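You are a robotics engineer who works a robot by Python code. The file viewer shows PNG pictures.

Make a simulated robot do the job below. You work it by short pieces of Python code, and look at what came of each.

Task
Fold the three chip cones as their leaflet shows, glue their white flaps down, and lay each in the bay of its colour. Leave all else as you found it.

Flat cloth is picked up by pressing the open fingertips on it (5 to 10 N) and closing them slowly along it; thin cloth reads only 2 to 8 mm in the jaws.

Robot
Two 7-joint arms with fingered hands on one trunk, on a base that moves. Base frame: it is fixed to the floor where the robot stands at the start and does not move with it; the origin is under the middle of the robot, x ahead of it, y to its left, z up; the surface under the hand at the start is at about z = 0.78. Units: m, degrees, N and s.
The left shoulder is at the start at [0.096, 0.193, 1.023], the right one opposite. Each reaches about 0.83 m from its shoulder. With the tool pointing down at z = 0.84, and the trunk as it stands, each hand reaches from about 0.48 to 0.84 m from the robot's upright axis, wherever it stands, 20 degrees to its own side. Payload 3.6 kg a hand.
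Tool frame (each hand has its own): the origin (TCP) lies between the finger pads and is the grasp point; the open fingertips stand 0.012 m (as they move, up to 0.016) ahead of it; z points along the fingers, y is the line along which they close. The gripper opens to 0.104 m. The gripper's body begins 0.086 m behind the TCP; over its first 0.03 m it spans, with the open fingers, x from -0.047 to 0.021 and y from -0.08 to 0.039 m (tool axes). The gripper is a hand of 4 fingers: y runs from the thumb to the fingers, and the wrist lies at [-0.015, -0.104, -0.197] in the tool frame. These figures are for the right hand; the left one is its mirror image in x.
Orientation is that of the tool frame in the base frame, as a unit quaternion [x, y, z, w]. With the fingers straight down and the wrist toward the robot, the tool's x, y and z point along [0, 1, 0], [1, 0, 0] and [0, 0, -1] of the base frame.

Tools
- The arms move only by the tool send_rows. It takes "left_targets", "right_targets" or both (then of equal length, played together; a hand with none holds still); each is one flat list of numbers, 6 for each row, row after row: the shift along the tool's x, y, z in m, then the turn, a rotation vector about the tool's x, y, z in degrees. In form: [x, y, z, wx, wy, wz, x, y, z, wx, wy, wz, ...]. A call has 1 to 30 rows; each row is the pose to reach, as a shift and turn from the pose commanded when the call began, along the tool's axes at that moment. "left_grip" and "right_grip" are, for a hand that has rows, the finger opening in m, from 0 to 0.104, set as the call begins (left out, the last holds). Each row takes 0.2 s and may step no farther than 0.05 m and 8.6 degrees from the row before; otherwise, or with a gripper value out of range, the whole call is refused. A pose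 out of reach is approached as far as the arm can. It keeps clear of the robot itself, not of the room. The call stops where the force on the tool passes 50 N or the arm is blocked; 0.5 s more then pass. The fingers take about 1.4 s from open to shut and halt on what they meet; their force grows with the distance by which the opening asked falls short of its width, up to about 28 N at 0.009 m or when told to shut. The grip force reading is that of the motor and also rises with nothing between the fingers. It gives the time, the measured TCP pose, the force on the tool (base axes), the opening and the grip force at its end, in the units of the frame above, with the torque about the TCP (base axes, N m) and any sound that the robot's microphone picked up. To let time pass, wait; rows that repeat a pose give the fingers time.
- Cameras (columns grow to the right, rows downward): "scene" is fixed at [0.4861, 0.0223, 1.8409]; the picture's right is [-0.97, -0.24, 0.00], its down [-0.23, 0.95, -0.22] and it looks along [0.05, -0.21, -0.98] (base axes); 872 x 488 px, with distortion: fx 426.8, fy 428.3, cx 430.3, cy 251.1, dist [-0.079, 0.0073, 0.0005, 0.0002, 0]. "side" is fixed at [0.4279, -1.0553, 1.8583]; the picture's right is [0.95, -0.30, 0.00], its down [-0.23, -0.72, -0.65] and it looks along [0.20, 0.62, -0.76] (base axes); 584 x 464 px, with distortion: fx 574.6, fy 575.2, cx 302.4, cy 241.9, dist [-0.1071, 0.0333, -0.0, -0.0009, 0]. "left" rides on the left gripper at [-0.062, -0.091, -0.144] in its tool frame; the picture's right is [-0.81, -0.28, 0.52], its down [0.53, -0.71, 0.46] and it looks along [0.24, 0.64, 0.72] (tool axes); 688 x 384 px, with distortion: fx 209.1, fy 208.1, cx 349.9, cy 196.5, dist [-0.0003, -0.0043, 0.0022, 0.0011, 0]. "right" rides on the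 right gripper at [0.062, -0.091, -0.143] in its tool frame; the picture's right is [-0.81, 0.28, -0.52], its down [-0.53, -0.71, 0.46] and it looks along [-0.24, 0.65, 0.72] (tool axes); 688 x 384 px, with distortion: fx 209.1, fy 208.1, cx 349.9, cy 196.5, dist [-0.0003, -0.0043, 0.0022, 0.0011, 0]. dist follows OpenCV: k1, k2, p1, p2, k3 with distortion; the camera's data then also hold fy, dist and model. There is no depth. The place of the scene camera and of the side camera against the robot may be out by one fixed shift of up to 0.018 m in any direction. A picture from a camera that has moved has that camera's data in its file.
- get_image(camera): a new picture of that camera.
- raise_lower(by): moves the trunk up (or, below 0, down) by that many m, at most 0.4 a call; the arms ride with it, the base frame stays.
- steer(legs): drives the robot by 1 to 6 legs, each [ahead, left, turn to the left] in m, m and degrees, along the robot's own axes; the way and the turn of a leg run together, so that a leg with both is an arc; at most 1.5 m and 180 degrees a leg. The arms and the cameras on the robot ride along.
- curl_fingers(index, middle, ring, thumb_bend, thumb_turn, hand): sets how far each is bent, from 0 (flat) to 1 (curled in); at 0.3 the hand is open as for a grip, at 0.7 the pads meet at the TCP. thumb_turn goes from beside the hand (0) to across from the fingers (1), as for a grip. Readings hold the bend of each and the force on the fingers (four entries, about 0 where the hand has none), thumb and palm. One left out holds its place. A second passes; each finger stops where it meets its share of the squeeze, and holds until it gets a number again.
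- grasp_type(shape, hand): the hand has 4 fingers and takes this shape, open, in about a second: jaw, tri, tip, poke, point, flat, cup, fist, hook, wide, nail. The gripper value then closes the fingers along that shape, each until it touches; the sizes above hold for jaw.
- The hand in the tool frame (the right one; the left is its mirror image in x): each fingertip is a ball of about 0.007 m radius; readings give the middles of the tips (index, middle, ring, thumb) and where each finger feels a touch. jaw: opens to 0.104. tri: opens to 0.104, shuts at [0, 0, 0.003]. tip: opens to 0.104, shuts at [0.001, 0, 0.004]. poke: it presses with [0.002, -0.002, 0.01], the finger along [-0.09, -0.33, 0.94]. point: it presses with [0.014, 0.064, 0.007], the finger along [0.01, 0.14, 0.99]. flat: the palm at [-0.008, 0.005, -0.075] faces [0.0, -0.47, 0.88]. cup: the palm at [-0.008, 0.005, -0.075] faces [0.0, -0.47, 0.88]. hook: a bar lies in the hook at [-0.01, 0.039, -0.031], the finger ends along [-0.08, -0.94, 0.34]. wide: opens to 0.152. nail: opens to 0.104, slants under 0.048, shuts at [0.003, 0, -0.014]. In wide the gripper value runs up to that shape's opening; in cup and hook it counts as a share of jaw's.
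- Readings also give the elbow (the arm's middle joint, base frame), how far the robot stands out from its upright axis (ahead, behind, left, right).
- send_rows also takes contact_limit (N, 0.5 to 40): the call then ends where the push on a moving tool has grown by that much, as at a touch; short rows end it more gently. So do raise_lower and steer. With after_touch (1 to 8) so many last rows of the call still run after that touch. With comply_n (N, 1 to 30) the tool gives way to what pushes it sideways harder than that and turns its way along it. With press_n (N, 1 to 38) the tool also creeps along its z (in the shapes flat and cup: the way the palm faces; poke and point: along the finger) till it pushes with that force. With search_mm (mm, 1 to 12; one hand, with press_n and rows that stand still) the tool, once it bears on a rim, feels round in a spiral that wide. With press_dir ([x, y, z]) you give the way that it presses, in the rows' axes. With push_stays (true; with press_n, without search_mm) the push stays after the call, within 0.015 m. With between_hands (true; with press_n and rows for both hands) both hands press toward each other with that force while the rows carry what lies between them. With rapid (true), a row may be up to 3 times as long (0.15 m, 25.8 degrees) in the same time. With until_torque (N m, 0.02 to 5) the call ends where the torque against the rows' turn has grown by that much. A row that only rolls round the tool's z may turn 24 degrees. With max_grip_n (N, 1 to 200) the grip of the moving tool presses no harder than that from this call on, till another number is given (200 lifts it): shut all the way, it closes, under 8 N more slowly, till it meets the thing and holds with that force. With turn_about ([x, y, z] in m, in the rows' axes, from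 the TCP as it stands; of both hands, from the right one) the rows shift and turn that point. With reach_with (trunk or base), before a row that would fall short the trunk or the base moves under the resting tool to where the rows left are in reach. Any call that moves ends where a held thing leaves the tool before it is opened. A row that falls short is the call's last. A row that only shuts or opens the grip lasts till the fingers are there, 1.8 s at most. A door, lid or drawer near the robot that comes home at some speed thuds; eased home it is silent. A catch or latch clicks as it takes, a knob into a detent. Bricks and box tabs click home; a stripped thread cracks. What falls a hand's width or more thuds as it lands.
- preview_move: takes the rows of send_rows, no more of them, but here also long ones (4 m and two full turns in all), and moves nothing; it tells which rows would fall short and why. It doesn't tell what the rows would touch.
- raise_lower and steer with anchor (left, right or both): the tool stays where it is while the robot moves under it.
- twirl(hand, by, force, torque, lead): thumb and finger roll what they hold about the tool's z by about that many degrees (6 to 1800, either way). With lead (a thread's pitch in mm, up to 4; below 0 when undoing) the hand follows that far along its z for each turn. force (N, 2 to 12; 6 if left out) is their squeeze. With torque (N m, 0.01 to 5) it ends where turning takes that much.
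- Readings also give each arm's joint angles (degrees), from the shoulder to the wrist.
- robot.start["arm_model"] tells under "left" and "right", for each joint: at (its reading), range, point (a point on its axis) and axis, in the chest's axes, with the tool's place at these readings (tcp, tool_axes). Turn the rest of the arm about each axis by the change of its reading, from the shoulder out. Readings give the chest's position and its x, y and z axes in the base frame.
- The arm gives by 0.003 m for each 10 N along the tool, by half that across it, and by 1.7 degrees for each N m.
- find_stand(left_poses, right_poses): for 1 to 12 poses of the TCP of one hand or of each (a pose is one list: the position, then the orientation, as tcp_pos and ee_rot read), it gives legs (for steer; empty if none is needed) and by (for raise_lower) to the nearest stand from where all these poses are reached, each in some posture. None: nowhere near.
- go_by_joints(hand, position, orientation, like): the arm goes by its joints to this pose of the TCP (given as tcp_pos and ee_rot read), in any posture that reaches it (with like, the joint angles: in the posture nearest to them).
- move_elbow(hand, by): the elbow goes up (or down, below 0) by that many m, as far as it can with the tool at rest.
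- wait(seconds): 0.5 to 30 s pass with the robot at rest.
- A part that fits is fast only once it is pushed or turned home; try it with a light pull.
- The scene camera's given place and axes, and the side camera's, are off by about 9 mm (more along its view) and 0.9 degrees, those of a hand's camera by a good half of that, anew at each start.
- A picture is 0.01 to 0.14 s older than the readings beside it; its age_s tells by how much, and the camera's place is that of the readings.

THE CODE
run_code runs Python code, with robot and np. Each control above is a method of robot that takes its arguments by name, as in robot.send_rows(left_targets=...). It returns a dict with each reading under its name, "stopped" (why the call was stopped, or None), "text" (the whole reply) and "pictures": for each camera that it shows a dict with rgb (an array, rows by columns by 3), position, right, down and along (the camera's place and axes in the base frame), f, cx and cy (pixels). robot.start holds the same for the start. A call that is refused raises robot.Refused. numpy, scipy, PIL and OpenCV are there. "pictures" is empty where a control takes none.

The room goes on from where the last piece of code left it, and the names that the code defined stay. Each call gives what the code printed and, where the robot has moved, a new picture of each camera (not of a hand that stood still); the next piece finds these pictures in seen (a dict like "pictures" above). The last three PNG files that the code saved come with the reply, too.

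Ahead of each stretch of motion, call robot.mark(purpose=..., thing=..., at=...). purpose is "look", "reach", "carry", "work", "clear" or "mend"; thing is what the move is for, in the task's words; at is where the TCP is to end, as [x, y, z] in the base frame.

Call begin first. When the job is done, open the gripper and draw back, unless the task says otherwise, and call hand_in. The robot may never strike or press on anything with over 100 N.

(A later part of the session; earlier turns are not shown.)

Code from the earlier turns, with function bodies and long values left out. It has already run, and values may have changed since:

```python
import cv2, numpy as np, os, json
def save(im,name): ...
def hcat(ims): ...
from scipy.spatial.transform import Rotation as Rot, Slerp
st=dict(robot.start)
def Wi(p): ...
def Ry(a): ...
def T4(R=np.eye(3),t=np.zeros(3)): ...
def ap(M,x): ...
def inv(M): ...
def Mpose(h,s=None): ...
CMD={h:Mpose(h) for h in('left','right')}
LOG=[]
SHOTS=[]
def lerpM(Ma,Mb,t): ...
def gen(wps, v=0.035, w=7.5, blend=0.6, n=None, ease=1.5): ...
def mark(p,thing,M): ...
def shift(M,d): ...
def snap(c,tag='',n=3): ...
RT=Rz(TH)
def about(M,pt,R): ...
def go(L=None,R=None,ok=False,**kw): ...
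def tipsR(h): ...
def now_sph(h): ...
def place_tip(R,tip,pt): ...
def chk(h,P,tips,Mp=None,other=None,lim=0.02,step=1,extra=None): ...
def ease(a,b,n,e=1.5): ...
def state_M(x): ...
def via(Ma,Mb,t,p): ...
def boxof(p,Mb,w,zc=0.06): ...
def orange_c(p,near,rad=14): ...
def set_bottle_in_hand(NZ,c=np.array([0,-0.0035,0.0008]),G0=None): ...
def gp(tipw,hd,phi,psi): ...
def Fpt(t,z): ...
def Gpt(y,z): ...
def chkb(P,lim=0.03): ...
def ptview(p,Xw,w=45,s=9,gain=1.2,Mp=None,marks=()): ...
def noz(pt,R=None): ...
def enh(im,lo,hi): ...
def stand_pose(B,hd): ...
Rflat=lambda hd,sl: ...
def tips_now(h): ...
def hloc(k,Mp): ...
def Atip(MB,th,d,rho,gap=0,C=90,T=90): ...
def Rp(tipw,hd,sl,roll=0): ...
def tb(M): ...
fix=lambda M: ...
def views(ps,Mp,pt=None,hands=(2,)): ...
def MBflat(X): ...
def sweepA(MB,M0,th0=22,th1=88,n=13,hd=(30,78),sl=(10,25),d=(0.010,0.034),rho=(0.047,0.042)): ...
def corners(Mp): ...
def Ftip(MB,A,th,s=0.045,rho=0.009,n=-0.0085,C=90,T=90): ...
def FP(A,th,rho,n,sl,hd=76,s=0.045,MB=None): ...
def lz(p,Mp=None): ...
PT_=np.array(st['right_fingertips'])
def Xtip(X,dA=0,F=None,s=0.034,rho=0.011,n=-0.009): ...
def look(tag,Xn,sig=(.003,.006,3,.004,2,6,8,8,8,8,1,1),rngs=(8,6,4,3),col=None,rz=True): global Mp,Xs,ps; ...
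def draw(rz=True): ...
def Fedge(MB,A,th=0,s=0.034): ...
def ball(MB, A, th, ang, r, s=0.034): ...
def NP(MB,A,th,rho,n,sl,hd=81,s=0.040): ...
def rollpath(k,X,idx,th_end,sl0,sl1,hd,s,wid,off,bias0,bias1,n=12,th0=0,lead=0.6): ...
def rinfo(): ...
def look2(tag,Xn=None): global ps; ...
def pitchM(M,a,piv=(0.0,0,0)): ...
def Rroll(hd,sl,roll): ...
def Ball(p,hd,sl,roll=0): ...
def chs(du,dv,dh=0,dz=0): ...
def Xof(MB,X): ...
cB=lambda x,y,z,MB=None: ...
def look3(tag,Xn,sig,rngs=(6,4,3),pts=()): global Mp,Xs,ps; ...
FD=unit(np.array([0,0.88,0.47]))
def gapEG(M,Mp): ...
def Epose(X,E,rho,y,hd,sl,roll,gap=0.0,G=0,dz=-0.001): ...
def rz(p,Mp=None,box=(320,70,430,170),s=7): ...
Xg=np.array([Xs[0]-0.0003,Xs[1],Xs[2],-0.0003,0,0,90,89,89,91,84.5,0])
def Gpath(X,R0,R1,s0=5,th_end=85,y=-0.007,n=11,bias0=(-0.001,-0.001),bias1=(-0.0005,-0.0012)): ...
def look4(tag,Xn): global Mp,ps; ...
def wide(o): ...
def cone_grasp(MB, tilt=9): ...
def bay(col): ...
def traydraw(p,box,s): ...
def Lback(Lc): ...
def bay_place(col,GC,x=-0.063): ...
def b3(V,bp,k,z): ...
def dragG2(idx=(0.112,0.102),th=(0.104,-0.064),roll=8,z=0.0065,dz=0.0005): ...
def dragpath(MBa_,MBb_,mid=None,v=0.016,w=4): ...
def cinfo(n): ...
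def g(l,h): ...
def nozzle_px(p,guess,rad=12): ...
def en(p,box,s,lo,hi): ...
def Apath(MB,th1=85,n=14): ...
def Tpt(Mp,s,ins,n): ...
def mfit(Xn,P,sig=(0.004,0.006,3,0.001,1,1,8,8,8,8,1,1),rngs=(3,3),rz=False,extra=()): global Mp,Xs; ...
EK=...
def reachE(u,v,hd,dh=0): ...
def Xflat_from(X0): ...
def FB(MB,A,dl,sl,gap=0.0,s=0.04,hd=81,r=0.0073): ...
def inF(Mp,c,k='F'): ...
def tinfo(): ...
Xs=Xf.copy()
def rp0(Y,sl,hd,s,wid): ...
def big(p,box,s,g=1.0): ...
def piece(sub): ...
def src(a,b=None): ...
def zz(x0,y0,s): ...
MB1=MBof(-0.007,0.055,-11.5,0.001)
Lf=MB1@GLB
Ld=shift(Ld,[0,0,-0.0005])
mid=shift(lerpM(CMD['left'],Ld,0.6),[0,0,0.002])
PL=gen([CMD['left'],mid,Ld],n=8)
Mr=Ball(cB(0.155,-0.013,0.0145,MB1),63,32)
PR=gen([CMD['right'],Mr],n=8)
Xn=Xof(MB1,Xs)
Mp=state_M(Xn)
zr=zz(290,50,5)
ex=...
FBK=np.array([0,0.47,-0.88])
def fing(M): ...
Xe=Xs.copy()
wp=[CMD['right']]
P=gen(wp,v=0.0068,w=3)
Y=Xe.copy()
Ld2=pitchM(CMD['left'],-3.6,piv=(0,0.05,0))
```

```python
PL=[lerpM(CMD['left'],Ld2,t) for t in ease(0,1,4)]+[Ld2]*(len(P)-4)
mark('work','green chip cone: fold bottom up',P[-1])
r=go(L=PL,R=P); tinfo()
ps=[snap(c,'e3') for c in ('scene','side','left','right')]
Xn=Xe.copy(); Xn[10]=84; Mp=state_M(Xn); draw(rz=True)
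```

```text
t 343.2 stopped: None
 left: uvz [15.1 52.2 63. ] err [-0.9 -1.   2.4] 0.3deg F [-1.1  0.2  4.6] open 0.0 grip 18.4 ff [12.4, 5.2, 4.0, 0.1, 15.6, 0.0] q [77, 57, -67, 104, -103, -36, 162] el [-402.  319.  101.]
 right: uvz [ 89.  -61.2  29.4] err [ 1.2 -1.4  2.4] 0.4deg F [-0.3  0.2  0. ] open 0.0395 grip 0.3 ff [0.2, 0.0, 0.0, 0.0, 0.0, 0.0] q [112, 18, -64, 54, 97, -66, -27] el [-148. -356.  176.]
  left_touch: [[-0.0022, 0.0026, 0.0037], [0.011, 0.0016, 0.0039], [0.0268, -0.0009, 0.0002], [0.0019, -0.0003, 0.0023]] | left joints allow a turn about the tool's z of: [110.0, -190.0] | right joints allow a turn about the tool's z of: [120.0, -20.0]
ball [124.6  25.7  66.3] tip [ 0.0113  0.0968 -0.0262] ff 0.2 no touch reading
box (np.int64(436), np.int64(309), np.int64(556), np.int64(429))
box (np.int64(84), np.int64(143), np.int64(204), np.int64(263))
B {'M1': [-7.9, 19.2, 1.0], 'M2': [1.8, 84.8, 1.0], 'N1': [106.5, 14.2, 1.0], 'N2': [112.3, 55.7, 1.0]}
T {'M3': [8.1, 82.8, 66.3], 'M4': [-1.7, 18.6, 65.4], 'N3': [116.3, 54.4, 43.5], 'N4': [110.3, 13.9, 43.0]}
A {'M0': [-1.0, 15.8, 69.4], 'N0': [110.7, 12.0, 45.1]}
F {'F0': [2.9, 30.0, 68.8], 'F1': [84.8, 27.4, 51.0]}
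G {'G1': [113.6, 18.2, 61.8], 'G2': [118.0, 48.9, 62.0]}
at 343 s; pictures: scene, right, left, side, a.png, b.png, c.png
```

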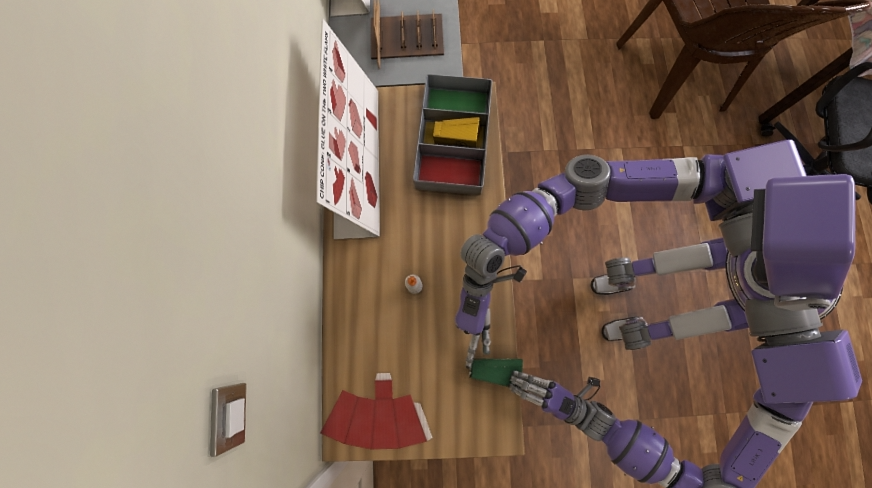

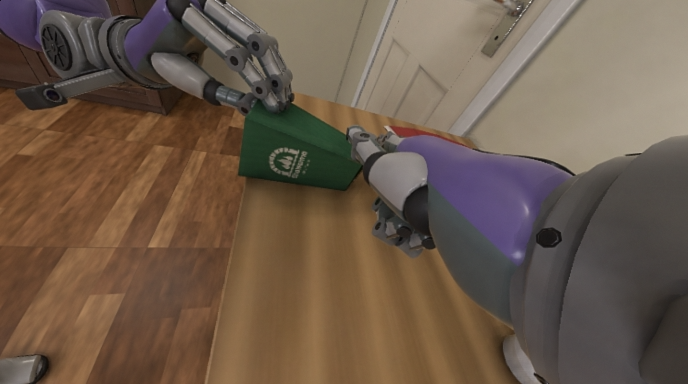

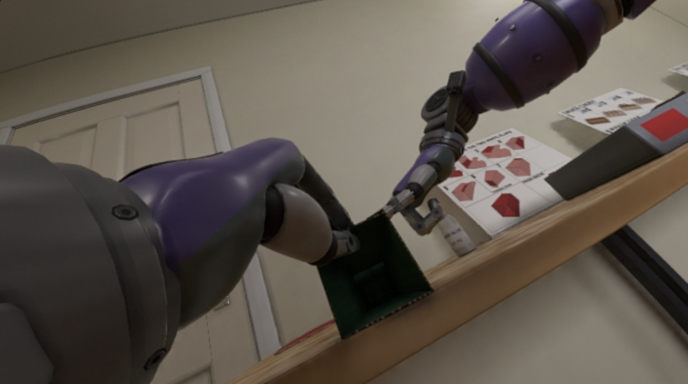

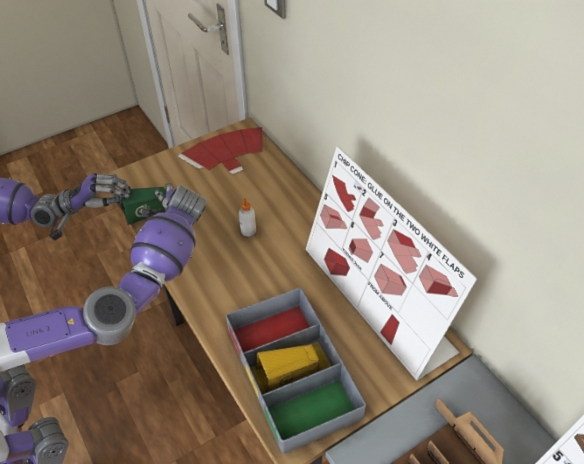

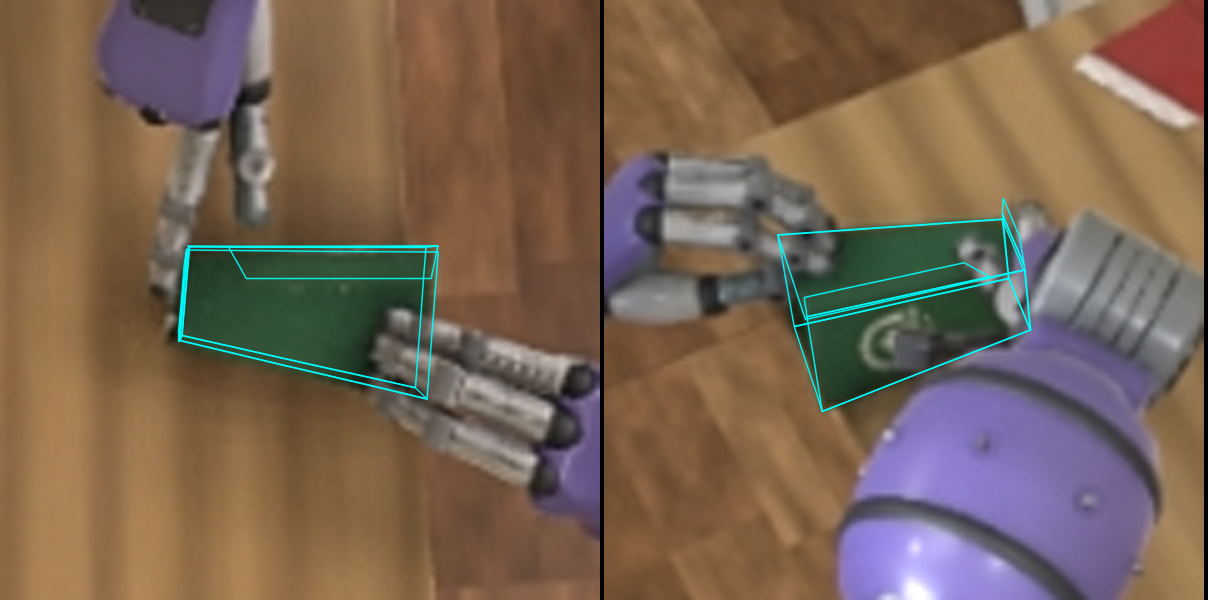

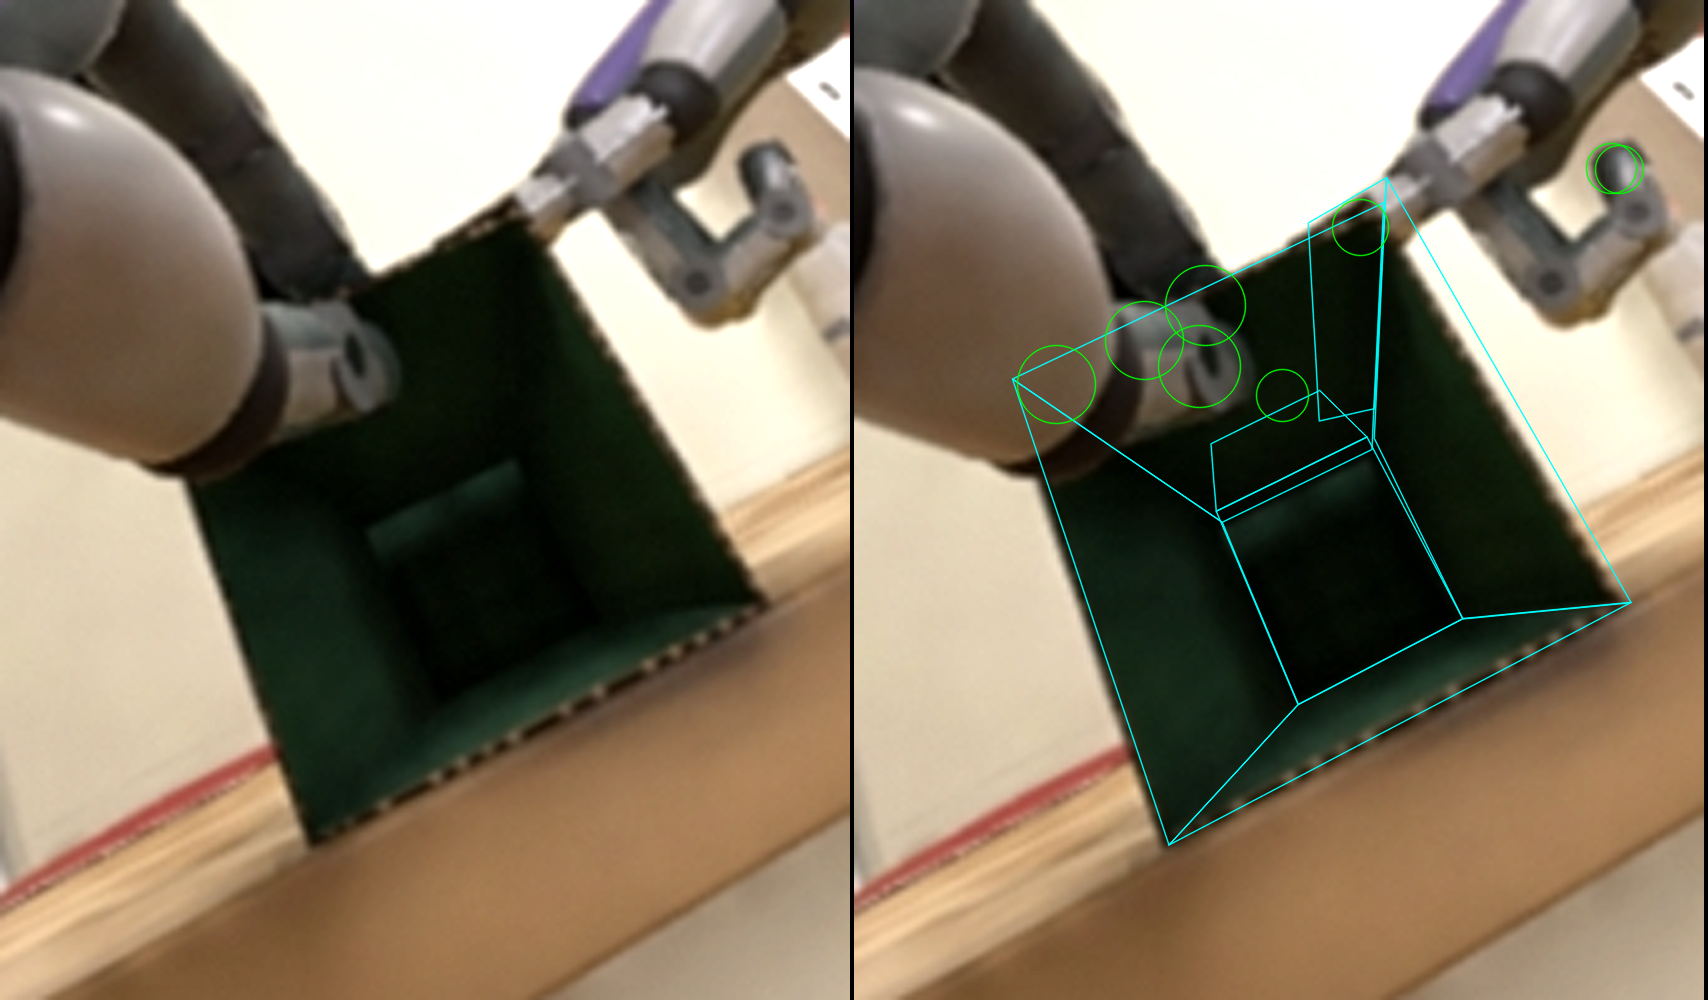

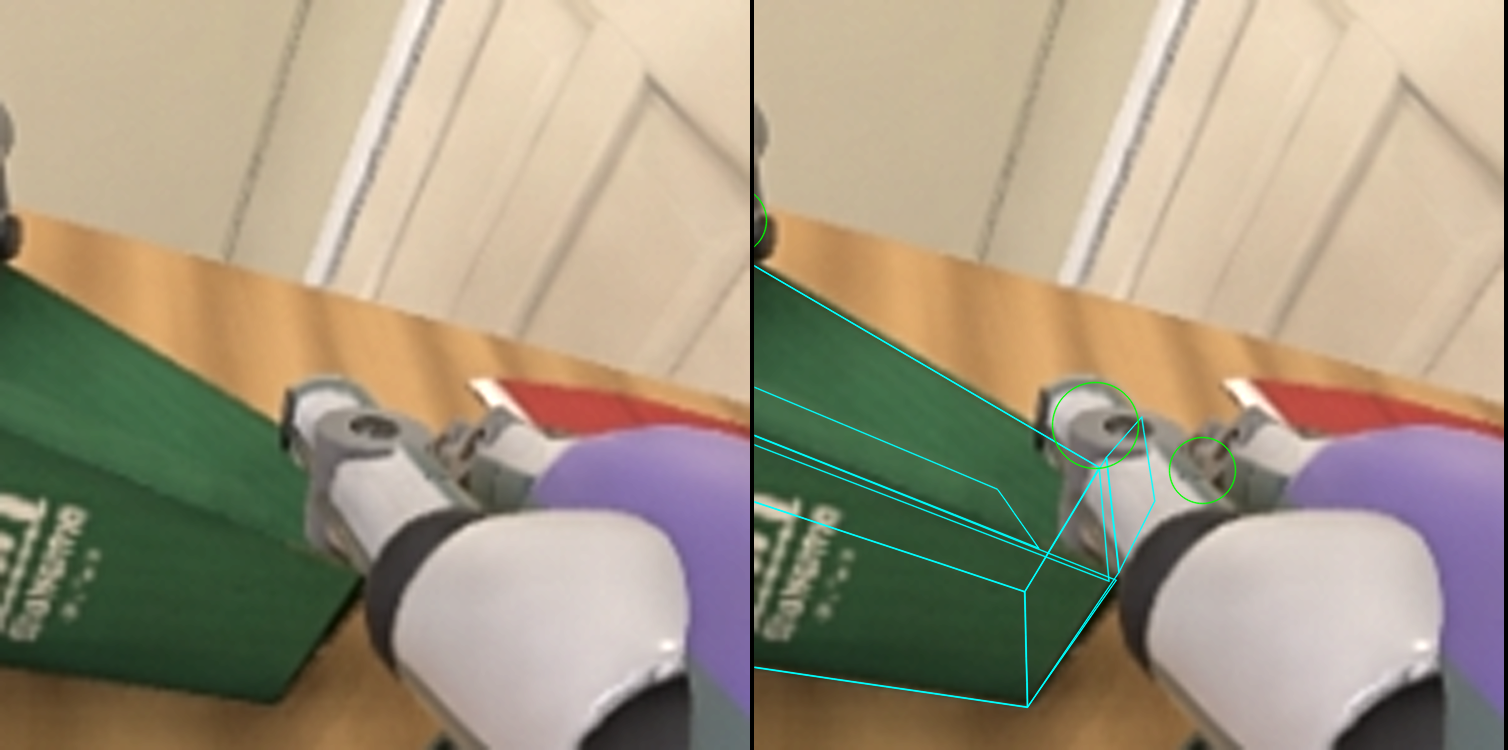

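```python
Xn[10]=79
ex=[(3,'A','N0',zr(362,578)),(3,'B','N1',zr(272,703))]
mfit(Xn,dict(M1=(767,603),M2=(311,847),M4=(517,212),N3=(365,531),N4=(518,459)),sig=(.003,.003,2,.001,1,1,2,2,2,1,6,2),rz=False,extra=ex,rngs=(2,))
c=ap(Mp['B'],[0.115,0,0.05])
def pv2(p,c,w,s,g=1.3): return hcat([ptview(p,c,w,s,gain=g),ptview(p,c,w,s,gain=g,Mp=Mp)])
save(np.vstack([pv2(ps[0],c,20,20),pv2(ps[1],c,20,20)]),'a.png')
save(hcat([ptview(SHOTS[149],ap(state_M(Xg)['B'],[0.115,0,0.05]),20,20,gain=1.2),ptview(SHOTS[150],ap(state_M(Xg)['B'],[0.115,0,0.05]),20,20,gain=1.2)]),'c.png')
print(Xs.round(4)); print((ap(inv(Mp['G']),ap(Mpose('right'),tipsR('right')[0]))*1e3).round(1), gapEG(Mpose('right'),Mp)*1e3)
```

```text
fit n 261 u,v,z mm [-2.9 52.7  1.1] hd,pitch,roll [-8.3  0.5 -0.2] {'C': 89.4, 'T': 90.6, 'A': 88.1, 'F': 92.0, 'E': 78.3, 'G': -0.4}
box (np.int64(435), np.int64(310), np.int64(555), np.int64(430))
box (np.int64(85), np.int64(143), np.int64(205), np.int64(263))
B {'M1': [-7.4, 20.0, 1.2], 'M2': [2.3, 85.6, 1.0], 'N1': [107.1, 15.0, 0.1], 'N2': [112.9, 56.5, -0.1]}
T {'M3': [9.6, 84.7, 66.2], 'M4': [-0.5, 20.5, 65.1], 'N3': [117.5, 56.0, 42.4], 'N4': [111.3, 15.5, 41.7]}
A {'M0': [0.3, 17.6, 69.6], 'N0': [111.7, 13.5, 44.2]}
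F {'F0': [4.2, 31.7, 68.7], 'F1': [85.9, 29.0, 50.1]}
G {'G1': [120.7, 18.4, 59.8], 'G2': [125.1, 49.0, 59.9]}
box (np.int64(453), np.int64(348), np.int64(493), np.int64(388))
box (np.int64(453), np.int64(348), np.int64(493), np.int64(388))
box (np.int64(143), np.int64(169), np.int64(183), np.int64(209))
box (np.int64(143), np.int64(169), np.int64(183), np.int64(209))
box (np.int64(456), np.int64(353), np.int64(496), np.int64(393))
box (np.int64(139), np.int64(167), np.int64(179), np.int64(207))
[-0.0029  0.0527 -8.3194  0.0011  0.5445 -0.1868 89.3838 90.561  88.0937 91.9974 78.3126 -0.3895]
[182.4  -8.2  -1.3] -2.434162129543168
at 343 s; pictures: b.png, a.png, c.png
```

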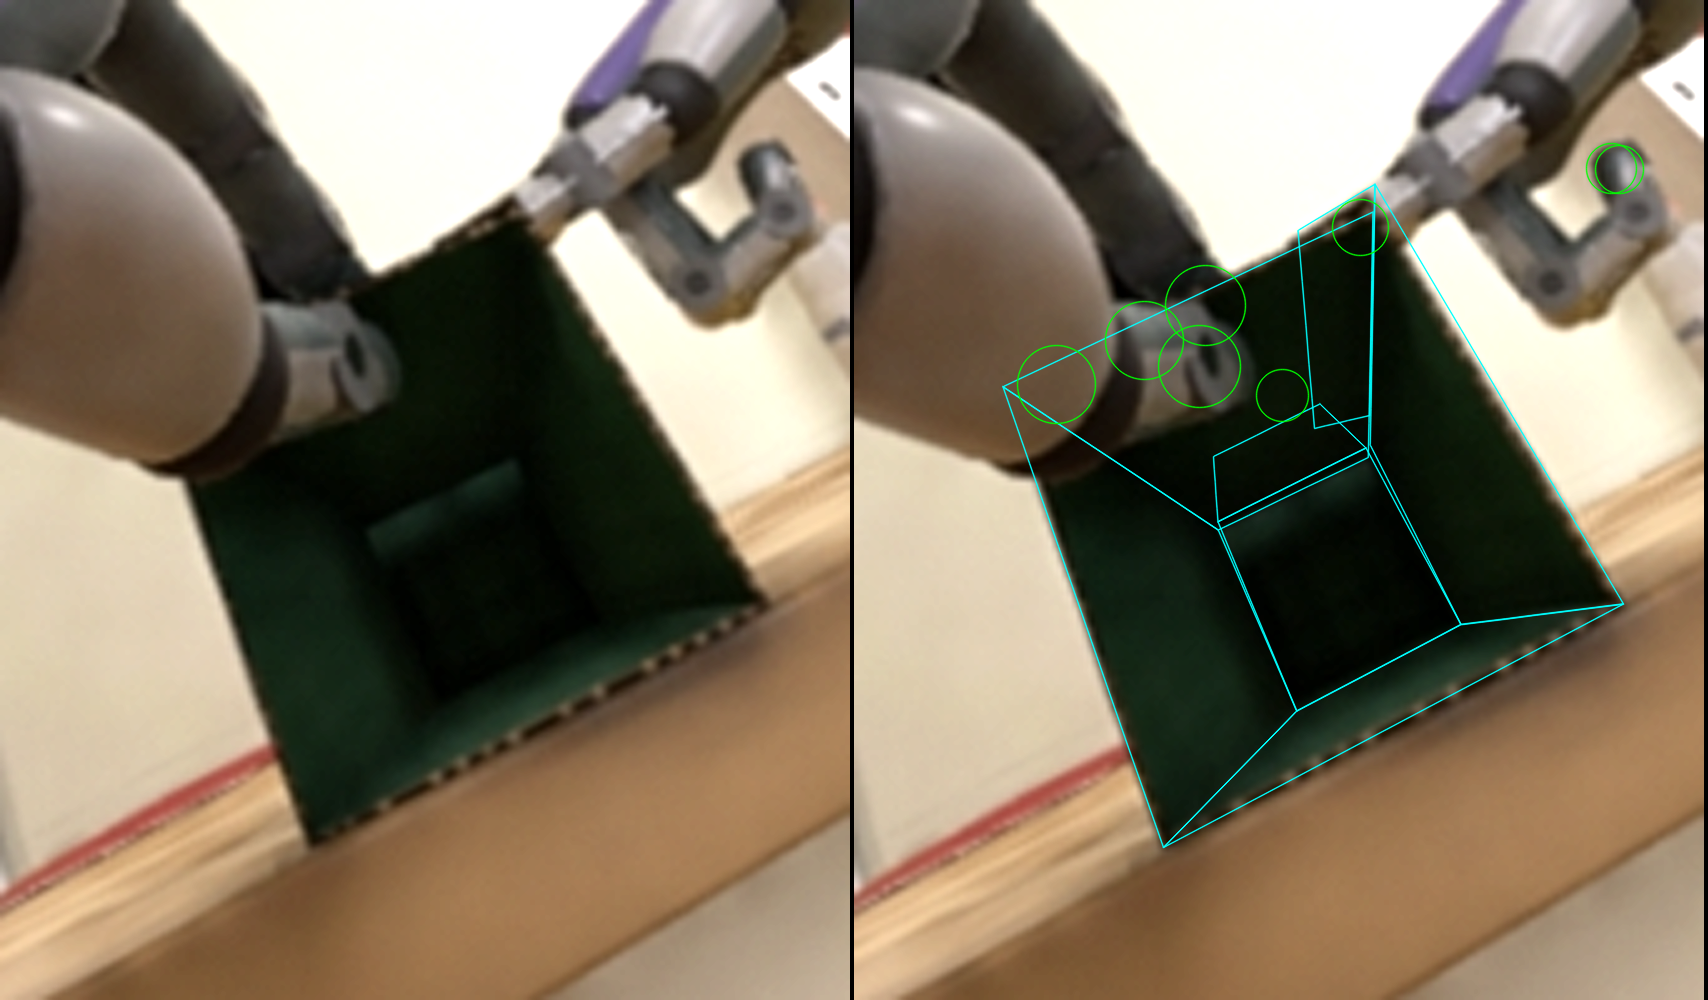

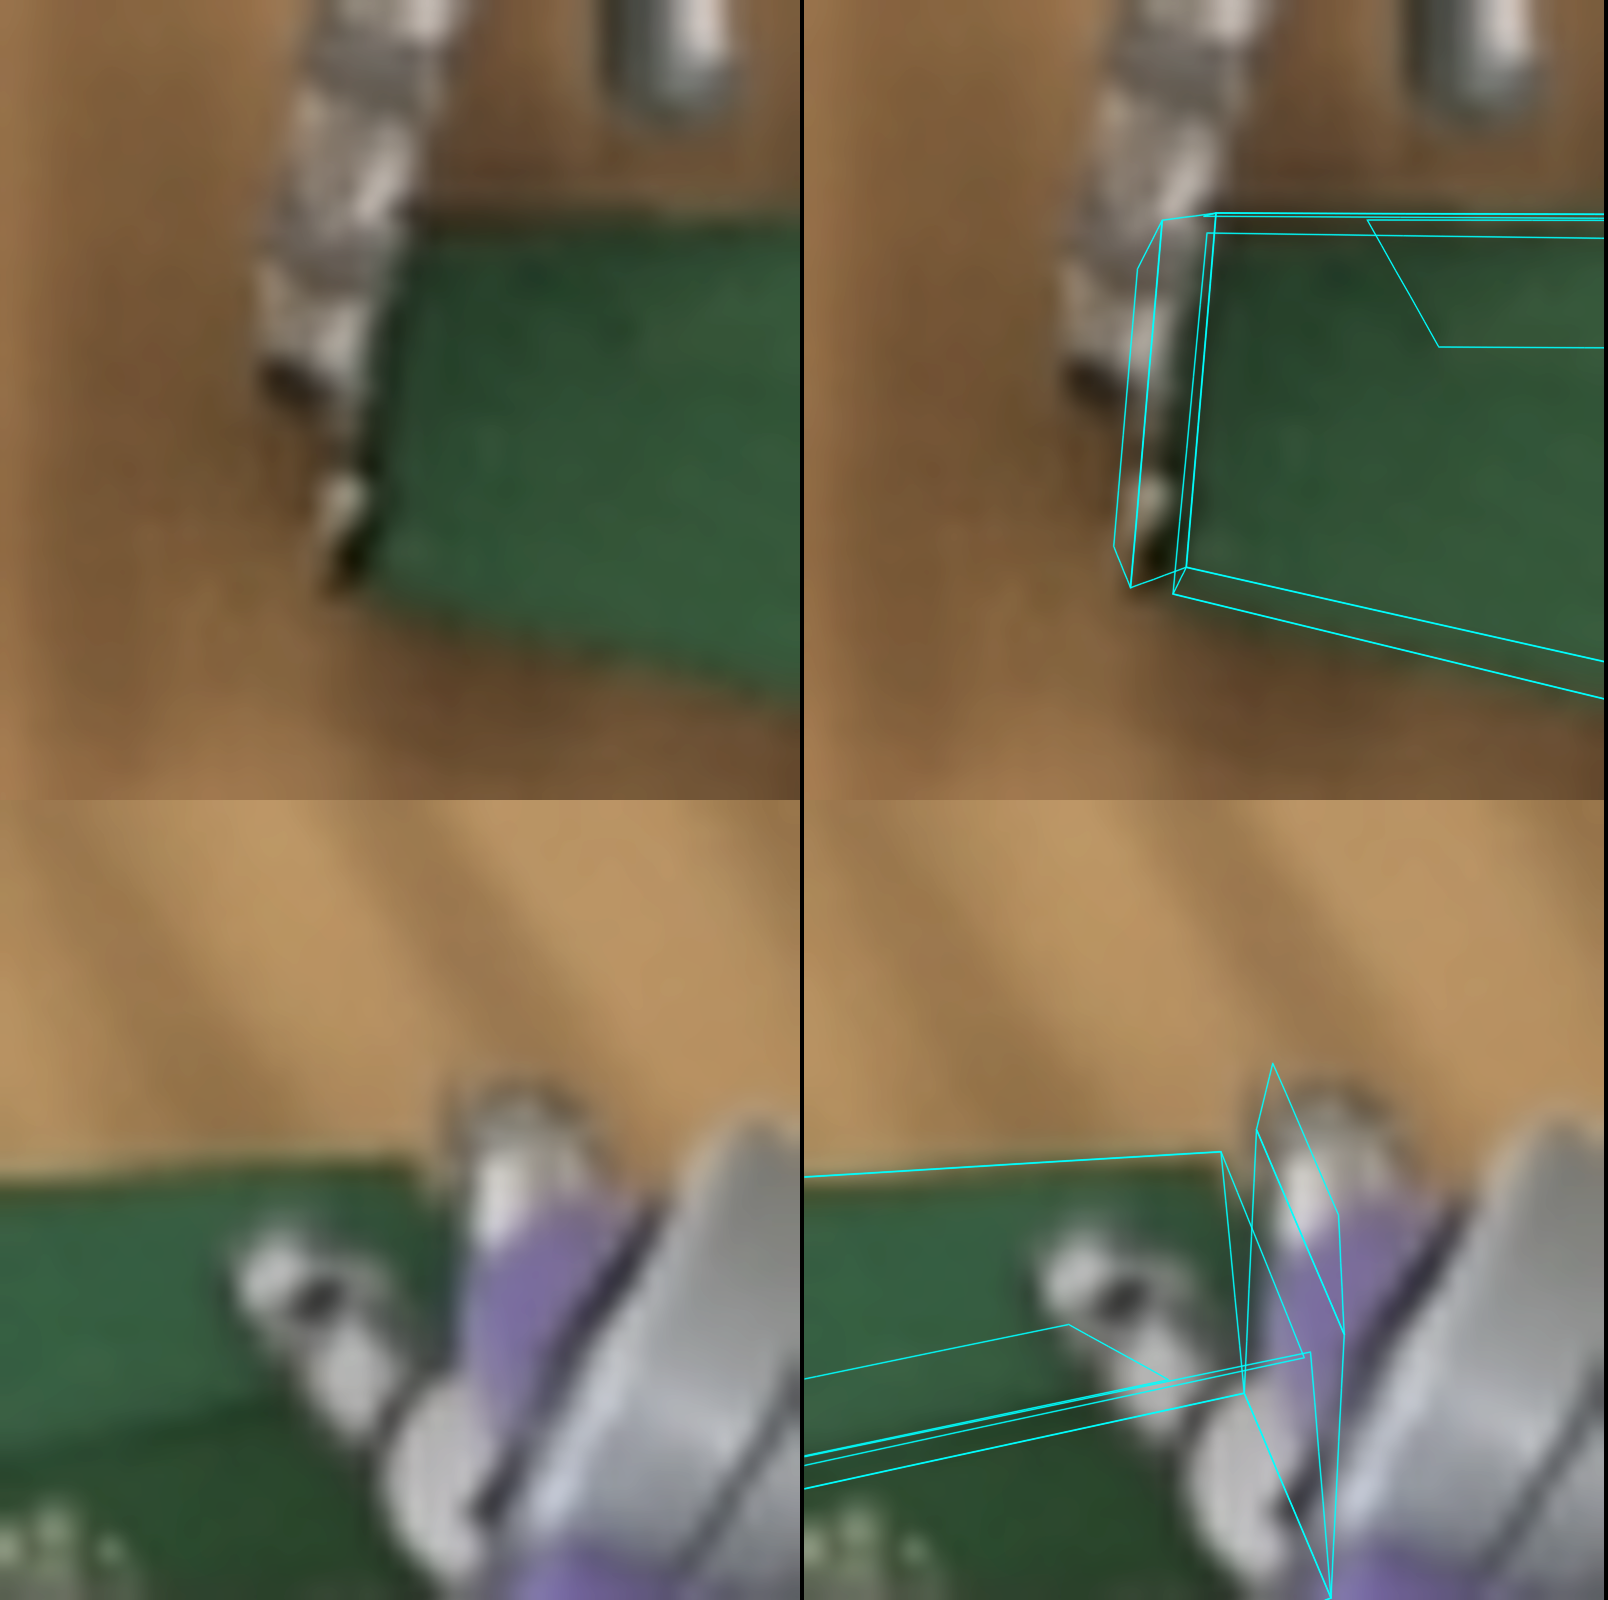

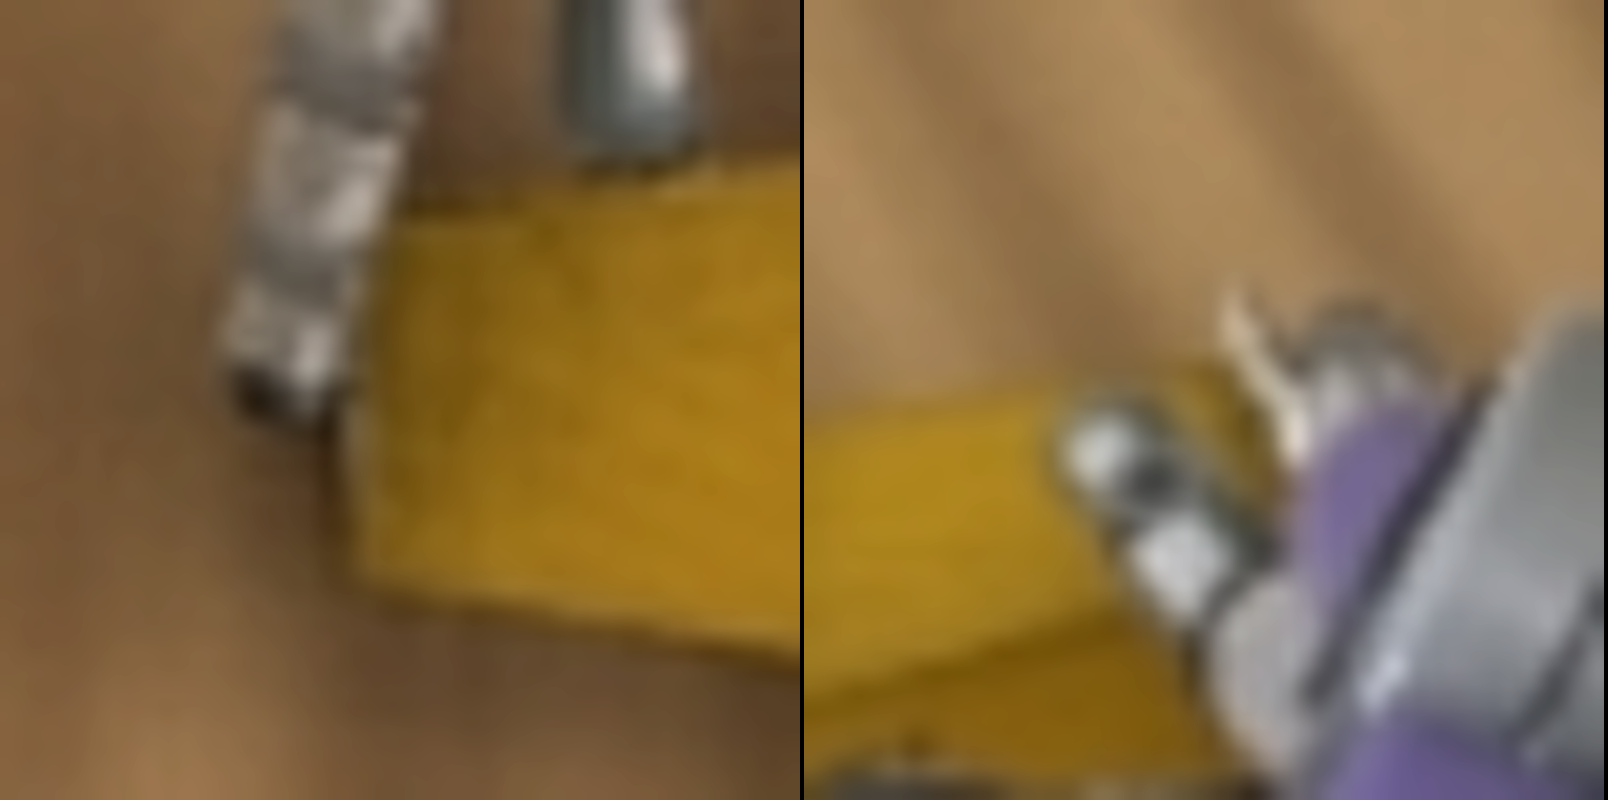

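```python
Xg2=np.array([-0.0032,0.0527,-8.3,0.0003,0,0,90,89.5,88,92,79.5,0.])
def Gpath2(X,R0,R1,s0,E0,th_end,y,n,b0,b1,E1=84.5,wid=0.0156):
    out=[]; MB=state_M(X)['B']; s=s0; Rp_=R0; l1=np.radians(E1-E0)*0.061; l2=np.radians(th_end)*wid
    for t in np.r_[0,ease(0,1,n)]:
        l=t*(l1+l2); E=E0+(E1-E0)*min(1,l/l1) if l1>0 else E1; th=max(0,l-l1)/l2*th_end
        R=lerpM(T4(R0,np.zeros(3)),T4(R1,np.zeros(3)),t**1.5)[:3,:3]
        s+=-Rot.from_matrix(R@Rp_.T).as_rotvec(degrees=True)@MB[:3,1]; Rp_=R
        d=np.radians(s-(th+E-90))
        rho,nn=(wid+0.0065*np.sin(d),-0.0007-0.0065*np.cos(d)) if d>0 else (wid+0.0065*d,-0.0072)
        Y=X.copy(); Y[10]=E; Y[11]=th; b=(np.array(b0)*(1-t)+np.array(b1)*t)*min(1,t*7)
        out.append(place_tip(R,PT_[0],ap(state_M(Y)['G'],[0.1598+rho,y,nn])+MB[:3,:3]@[b[0],0,b[1]]))
    print('final rho',rho,'s',s); return out
MBg=state_M(Xg2)['B']; pa=ap(Mpose('right'),tipsR('right')[0]); y0=ap(inv(MBg),pa)[1]; print(y0)
P=Gpath2(Xg2,CMD['right'][:3,:3],Rroll(76,30,10),52,79.5,88,y0,13,(-0.001,-0.0016),(-0.0008,-0.0008))
print('model start',(Wi(ap(P[0],PT_[0]))*1e3).round(1),'actual',(Wi(pa)*1e3).round(1))
print([(Wi(ap(M,PT_[0]))*1e3).round(1).tolist() for M in P])
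off=(CMD['right'][:3,3]-P[0][:3,3])@RT; print('off',off*1e3)
PG=[shift(M,off) for M in P[1:]]
print([(Wi(ap(M,PT_[0]))*1e3).round(1).tolist() for M in PG])
Y=Xg2.copy(); Y[10]=0
chk('right',P[1:],PT_,Mp=state_M(Y),other=now_sph('left'))
Y=Xg2.copy(); Y[10]=84.5; Y[11]=88; Mq=state_M(Y); print('hinge',(Wi(ap(Mq['G'],[0.1598,y0,0]))*1e3).round(1),'edge',(Wi(ap(Mq['G'],[0.1754,y0,0]))*1e3).round(1))
```

```text
-0.008298670741994092
final rho 0.012523703540454333 s 55.383260974922415
model start [124.3  25.4  65.4] actual [124.6  25.7  66.3]
[[124.3, 25.4, 65.4], [123.3, 25.5, 65.3], [120.2, 26.0, 64.8], [117.5, 26.3, 64.9], [115.1, 26.7, 65.0], [112.6, 27.0, 64.8], [110.2, 27.4, 64.1], [107.9, 27.7, 63.1], [105.9, 28.0, 61.8], [104.1, 28.3, 60.1], [102.7, 28.5, 58.2], [101.6, 28.6, 56.2], [100.9, 28.8, 54.2], [100.7, 28.8, 53.6]]
off [-2.5587  1.7751 -2.8726]
[[120.7, 27.3, 62.4], [117.6, 27.7, 61.9], [115.0, 28.1, 62.0], [112.5, 28.5, 62.2], [110.0, 28.8, 61.9], [107.6, 29.2, 61.3], [105.4, 29.5, 60.2], [103.3, 29.8, 58.9], [101.6, 30.0, 57.2], [100.1, 30.3, 55.3], [99.0, 30.4, 53.3], [98.3, 30.5, 51.4], [98.2, 30.6, 50.7]]
right 13 rows margin 37 maxstep 1 (array([112.,  17., -63.,  52.,  96., -67., -28.]), array([115.,  14., -65.,  52.,  92., -74., -29.]))
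    T:1(idx7@12) A:9(idx6@12) F:7(idx7@12)
hinge [112.9  27.1  45.6] edge [97.6 29.3 47.7]
at 343 s; pictures: none, as the robot has not moved
```

```python
PG=[shift(M,off+np.array([0.0007,0,0])*t) for M,t in zip(P[1:],np.linspace(0,1,13))]
mark('work','green chip cone: fold small white flap',PG[-1])
r=go(R=PG+[PG[-1]]); tinfo()
Xn=Xg2.copy(); Xn[10:]=[84.5,88]
look4('gG84',Xn)
```

```text
t 346.1 stopped: None
 right: uvz [ 75.6 -65.4  28.2] err [-0.3 -1.3 -0.1] 0.5deg F [-0.2 -0.6 -0.6] open 0.0394 grip 0.1 ff [0.0, 0.1, 0.1, 0.1, 0.0, 0.1] q [116, 16, -68, 54, 94, -72, -28] el [-144. -345.  191.]
  left_touch: [[-0.0017, 0.0022, 0.0038], [0.0114, 0.0022, 0.0036], [0.0279, -0.0003, 0.0012], [0.0021, 0.0006, 0.0021]] | right joints allow a turn about the tool's z of: [130.0, -20.0]
ball [99.1 29.8 52.5] tip [ 0.0124  0.0968 -0.0259] ff 0.0 no touch reading
box (np.int64(449), np.int64(338), np.int64(509), np.int64(398))
box (np.int64(129), np.int64(166), np.int64(189), np.int64(226))
at 346 s; pictures: scene, right, side, a.png, b.png, c.png
```

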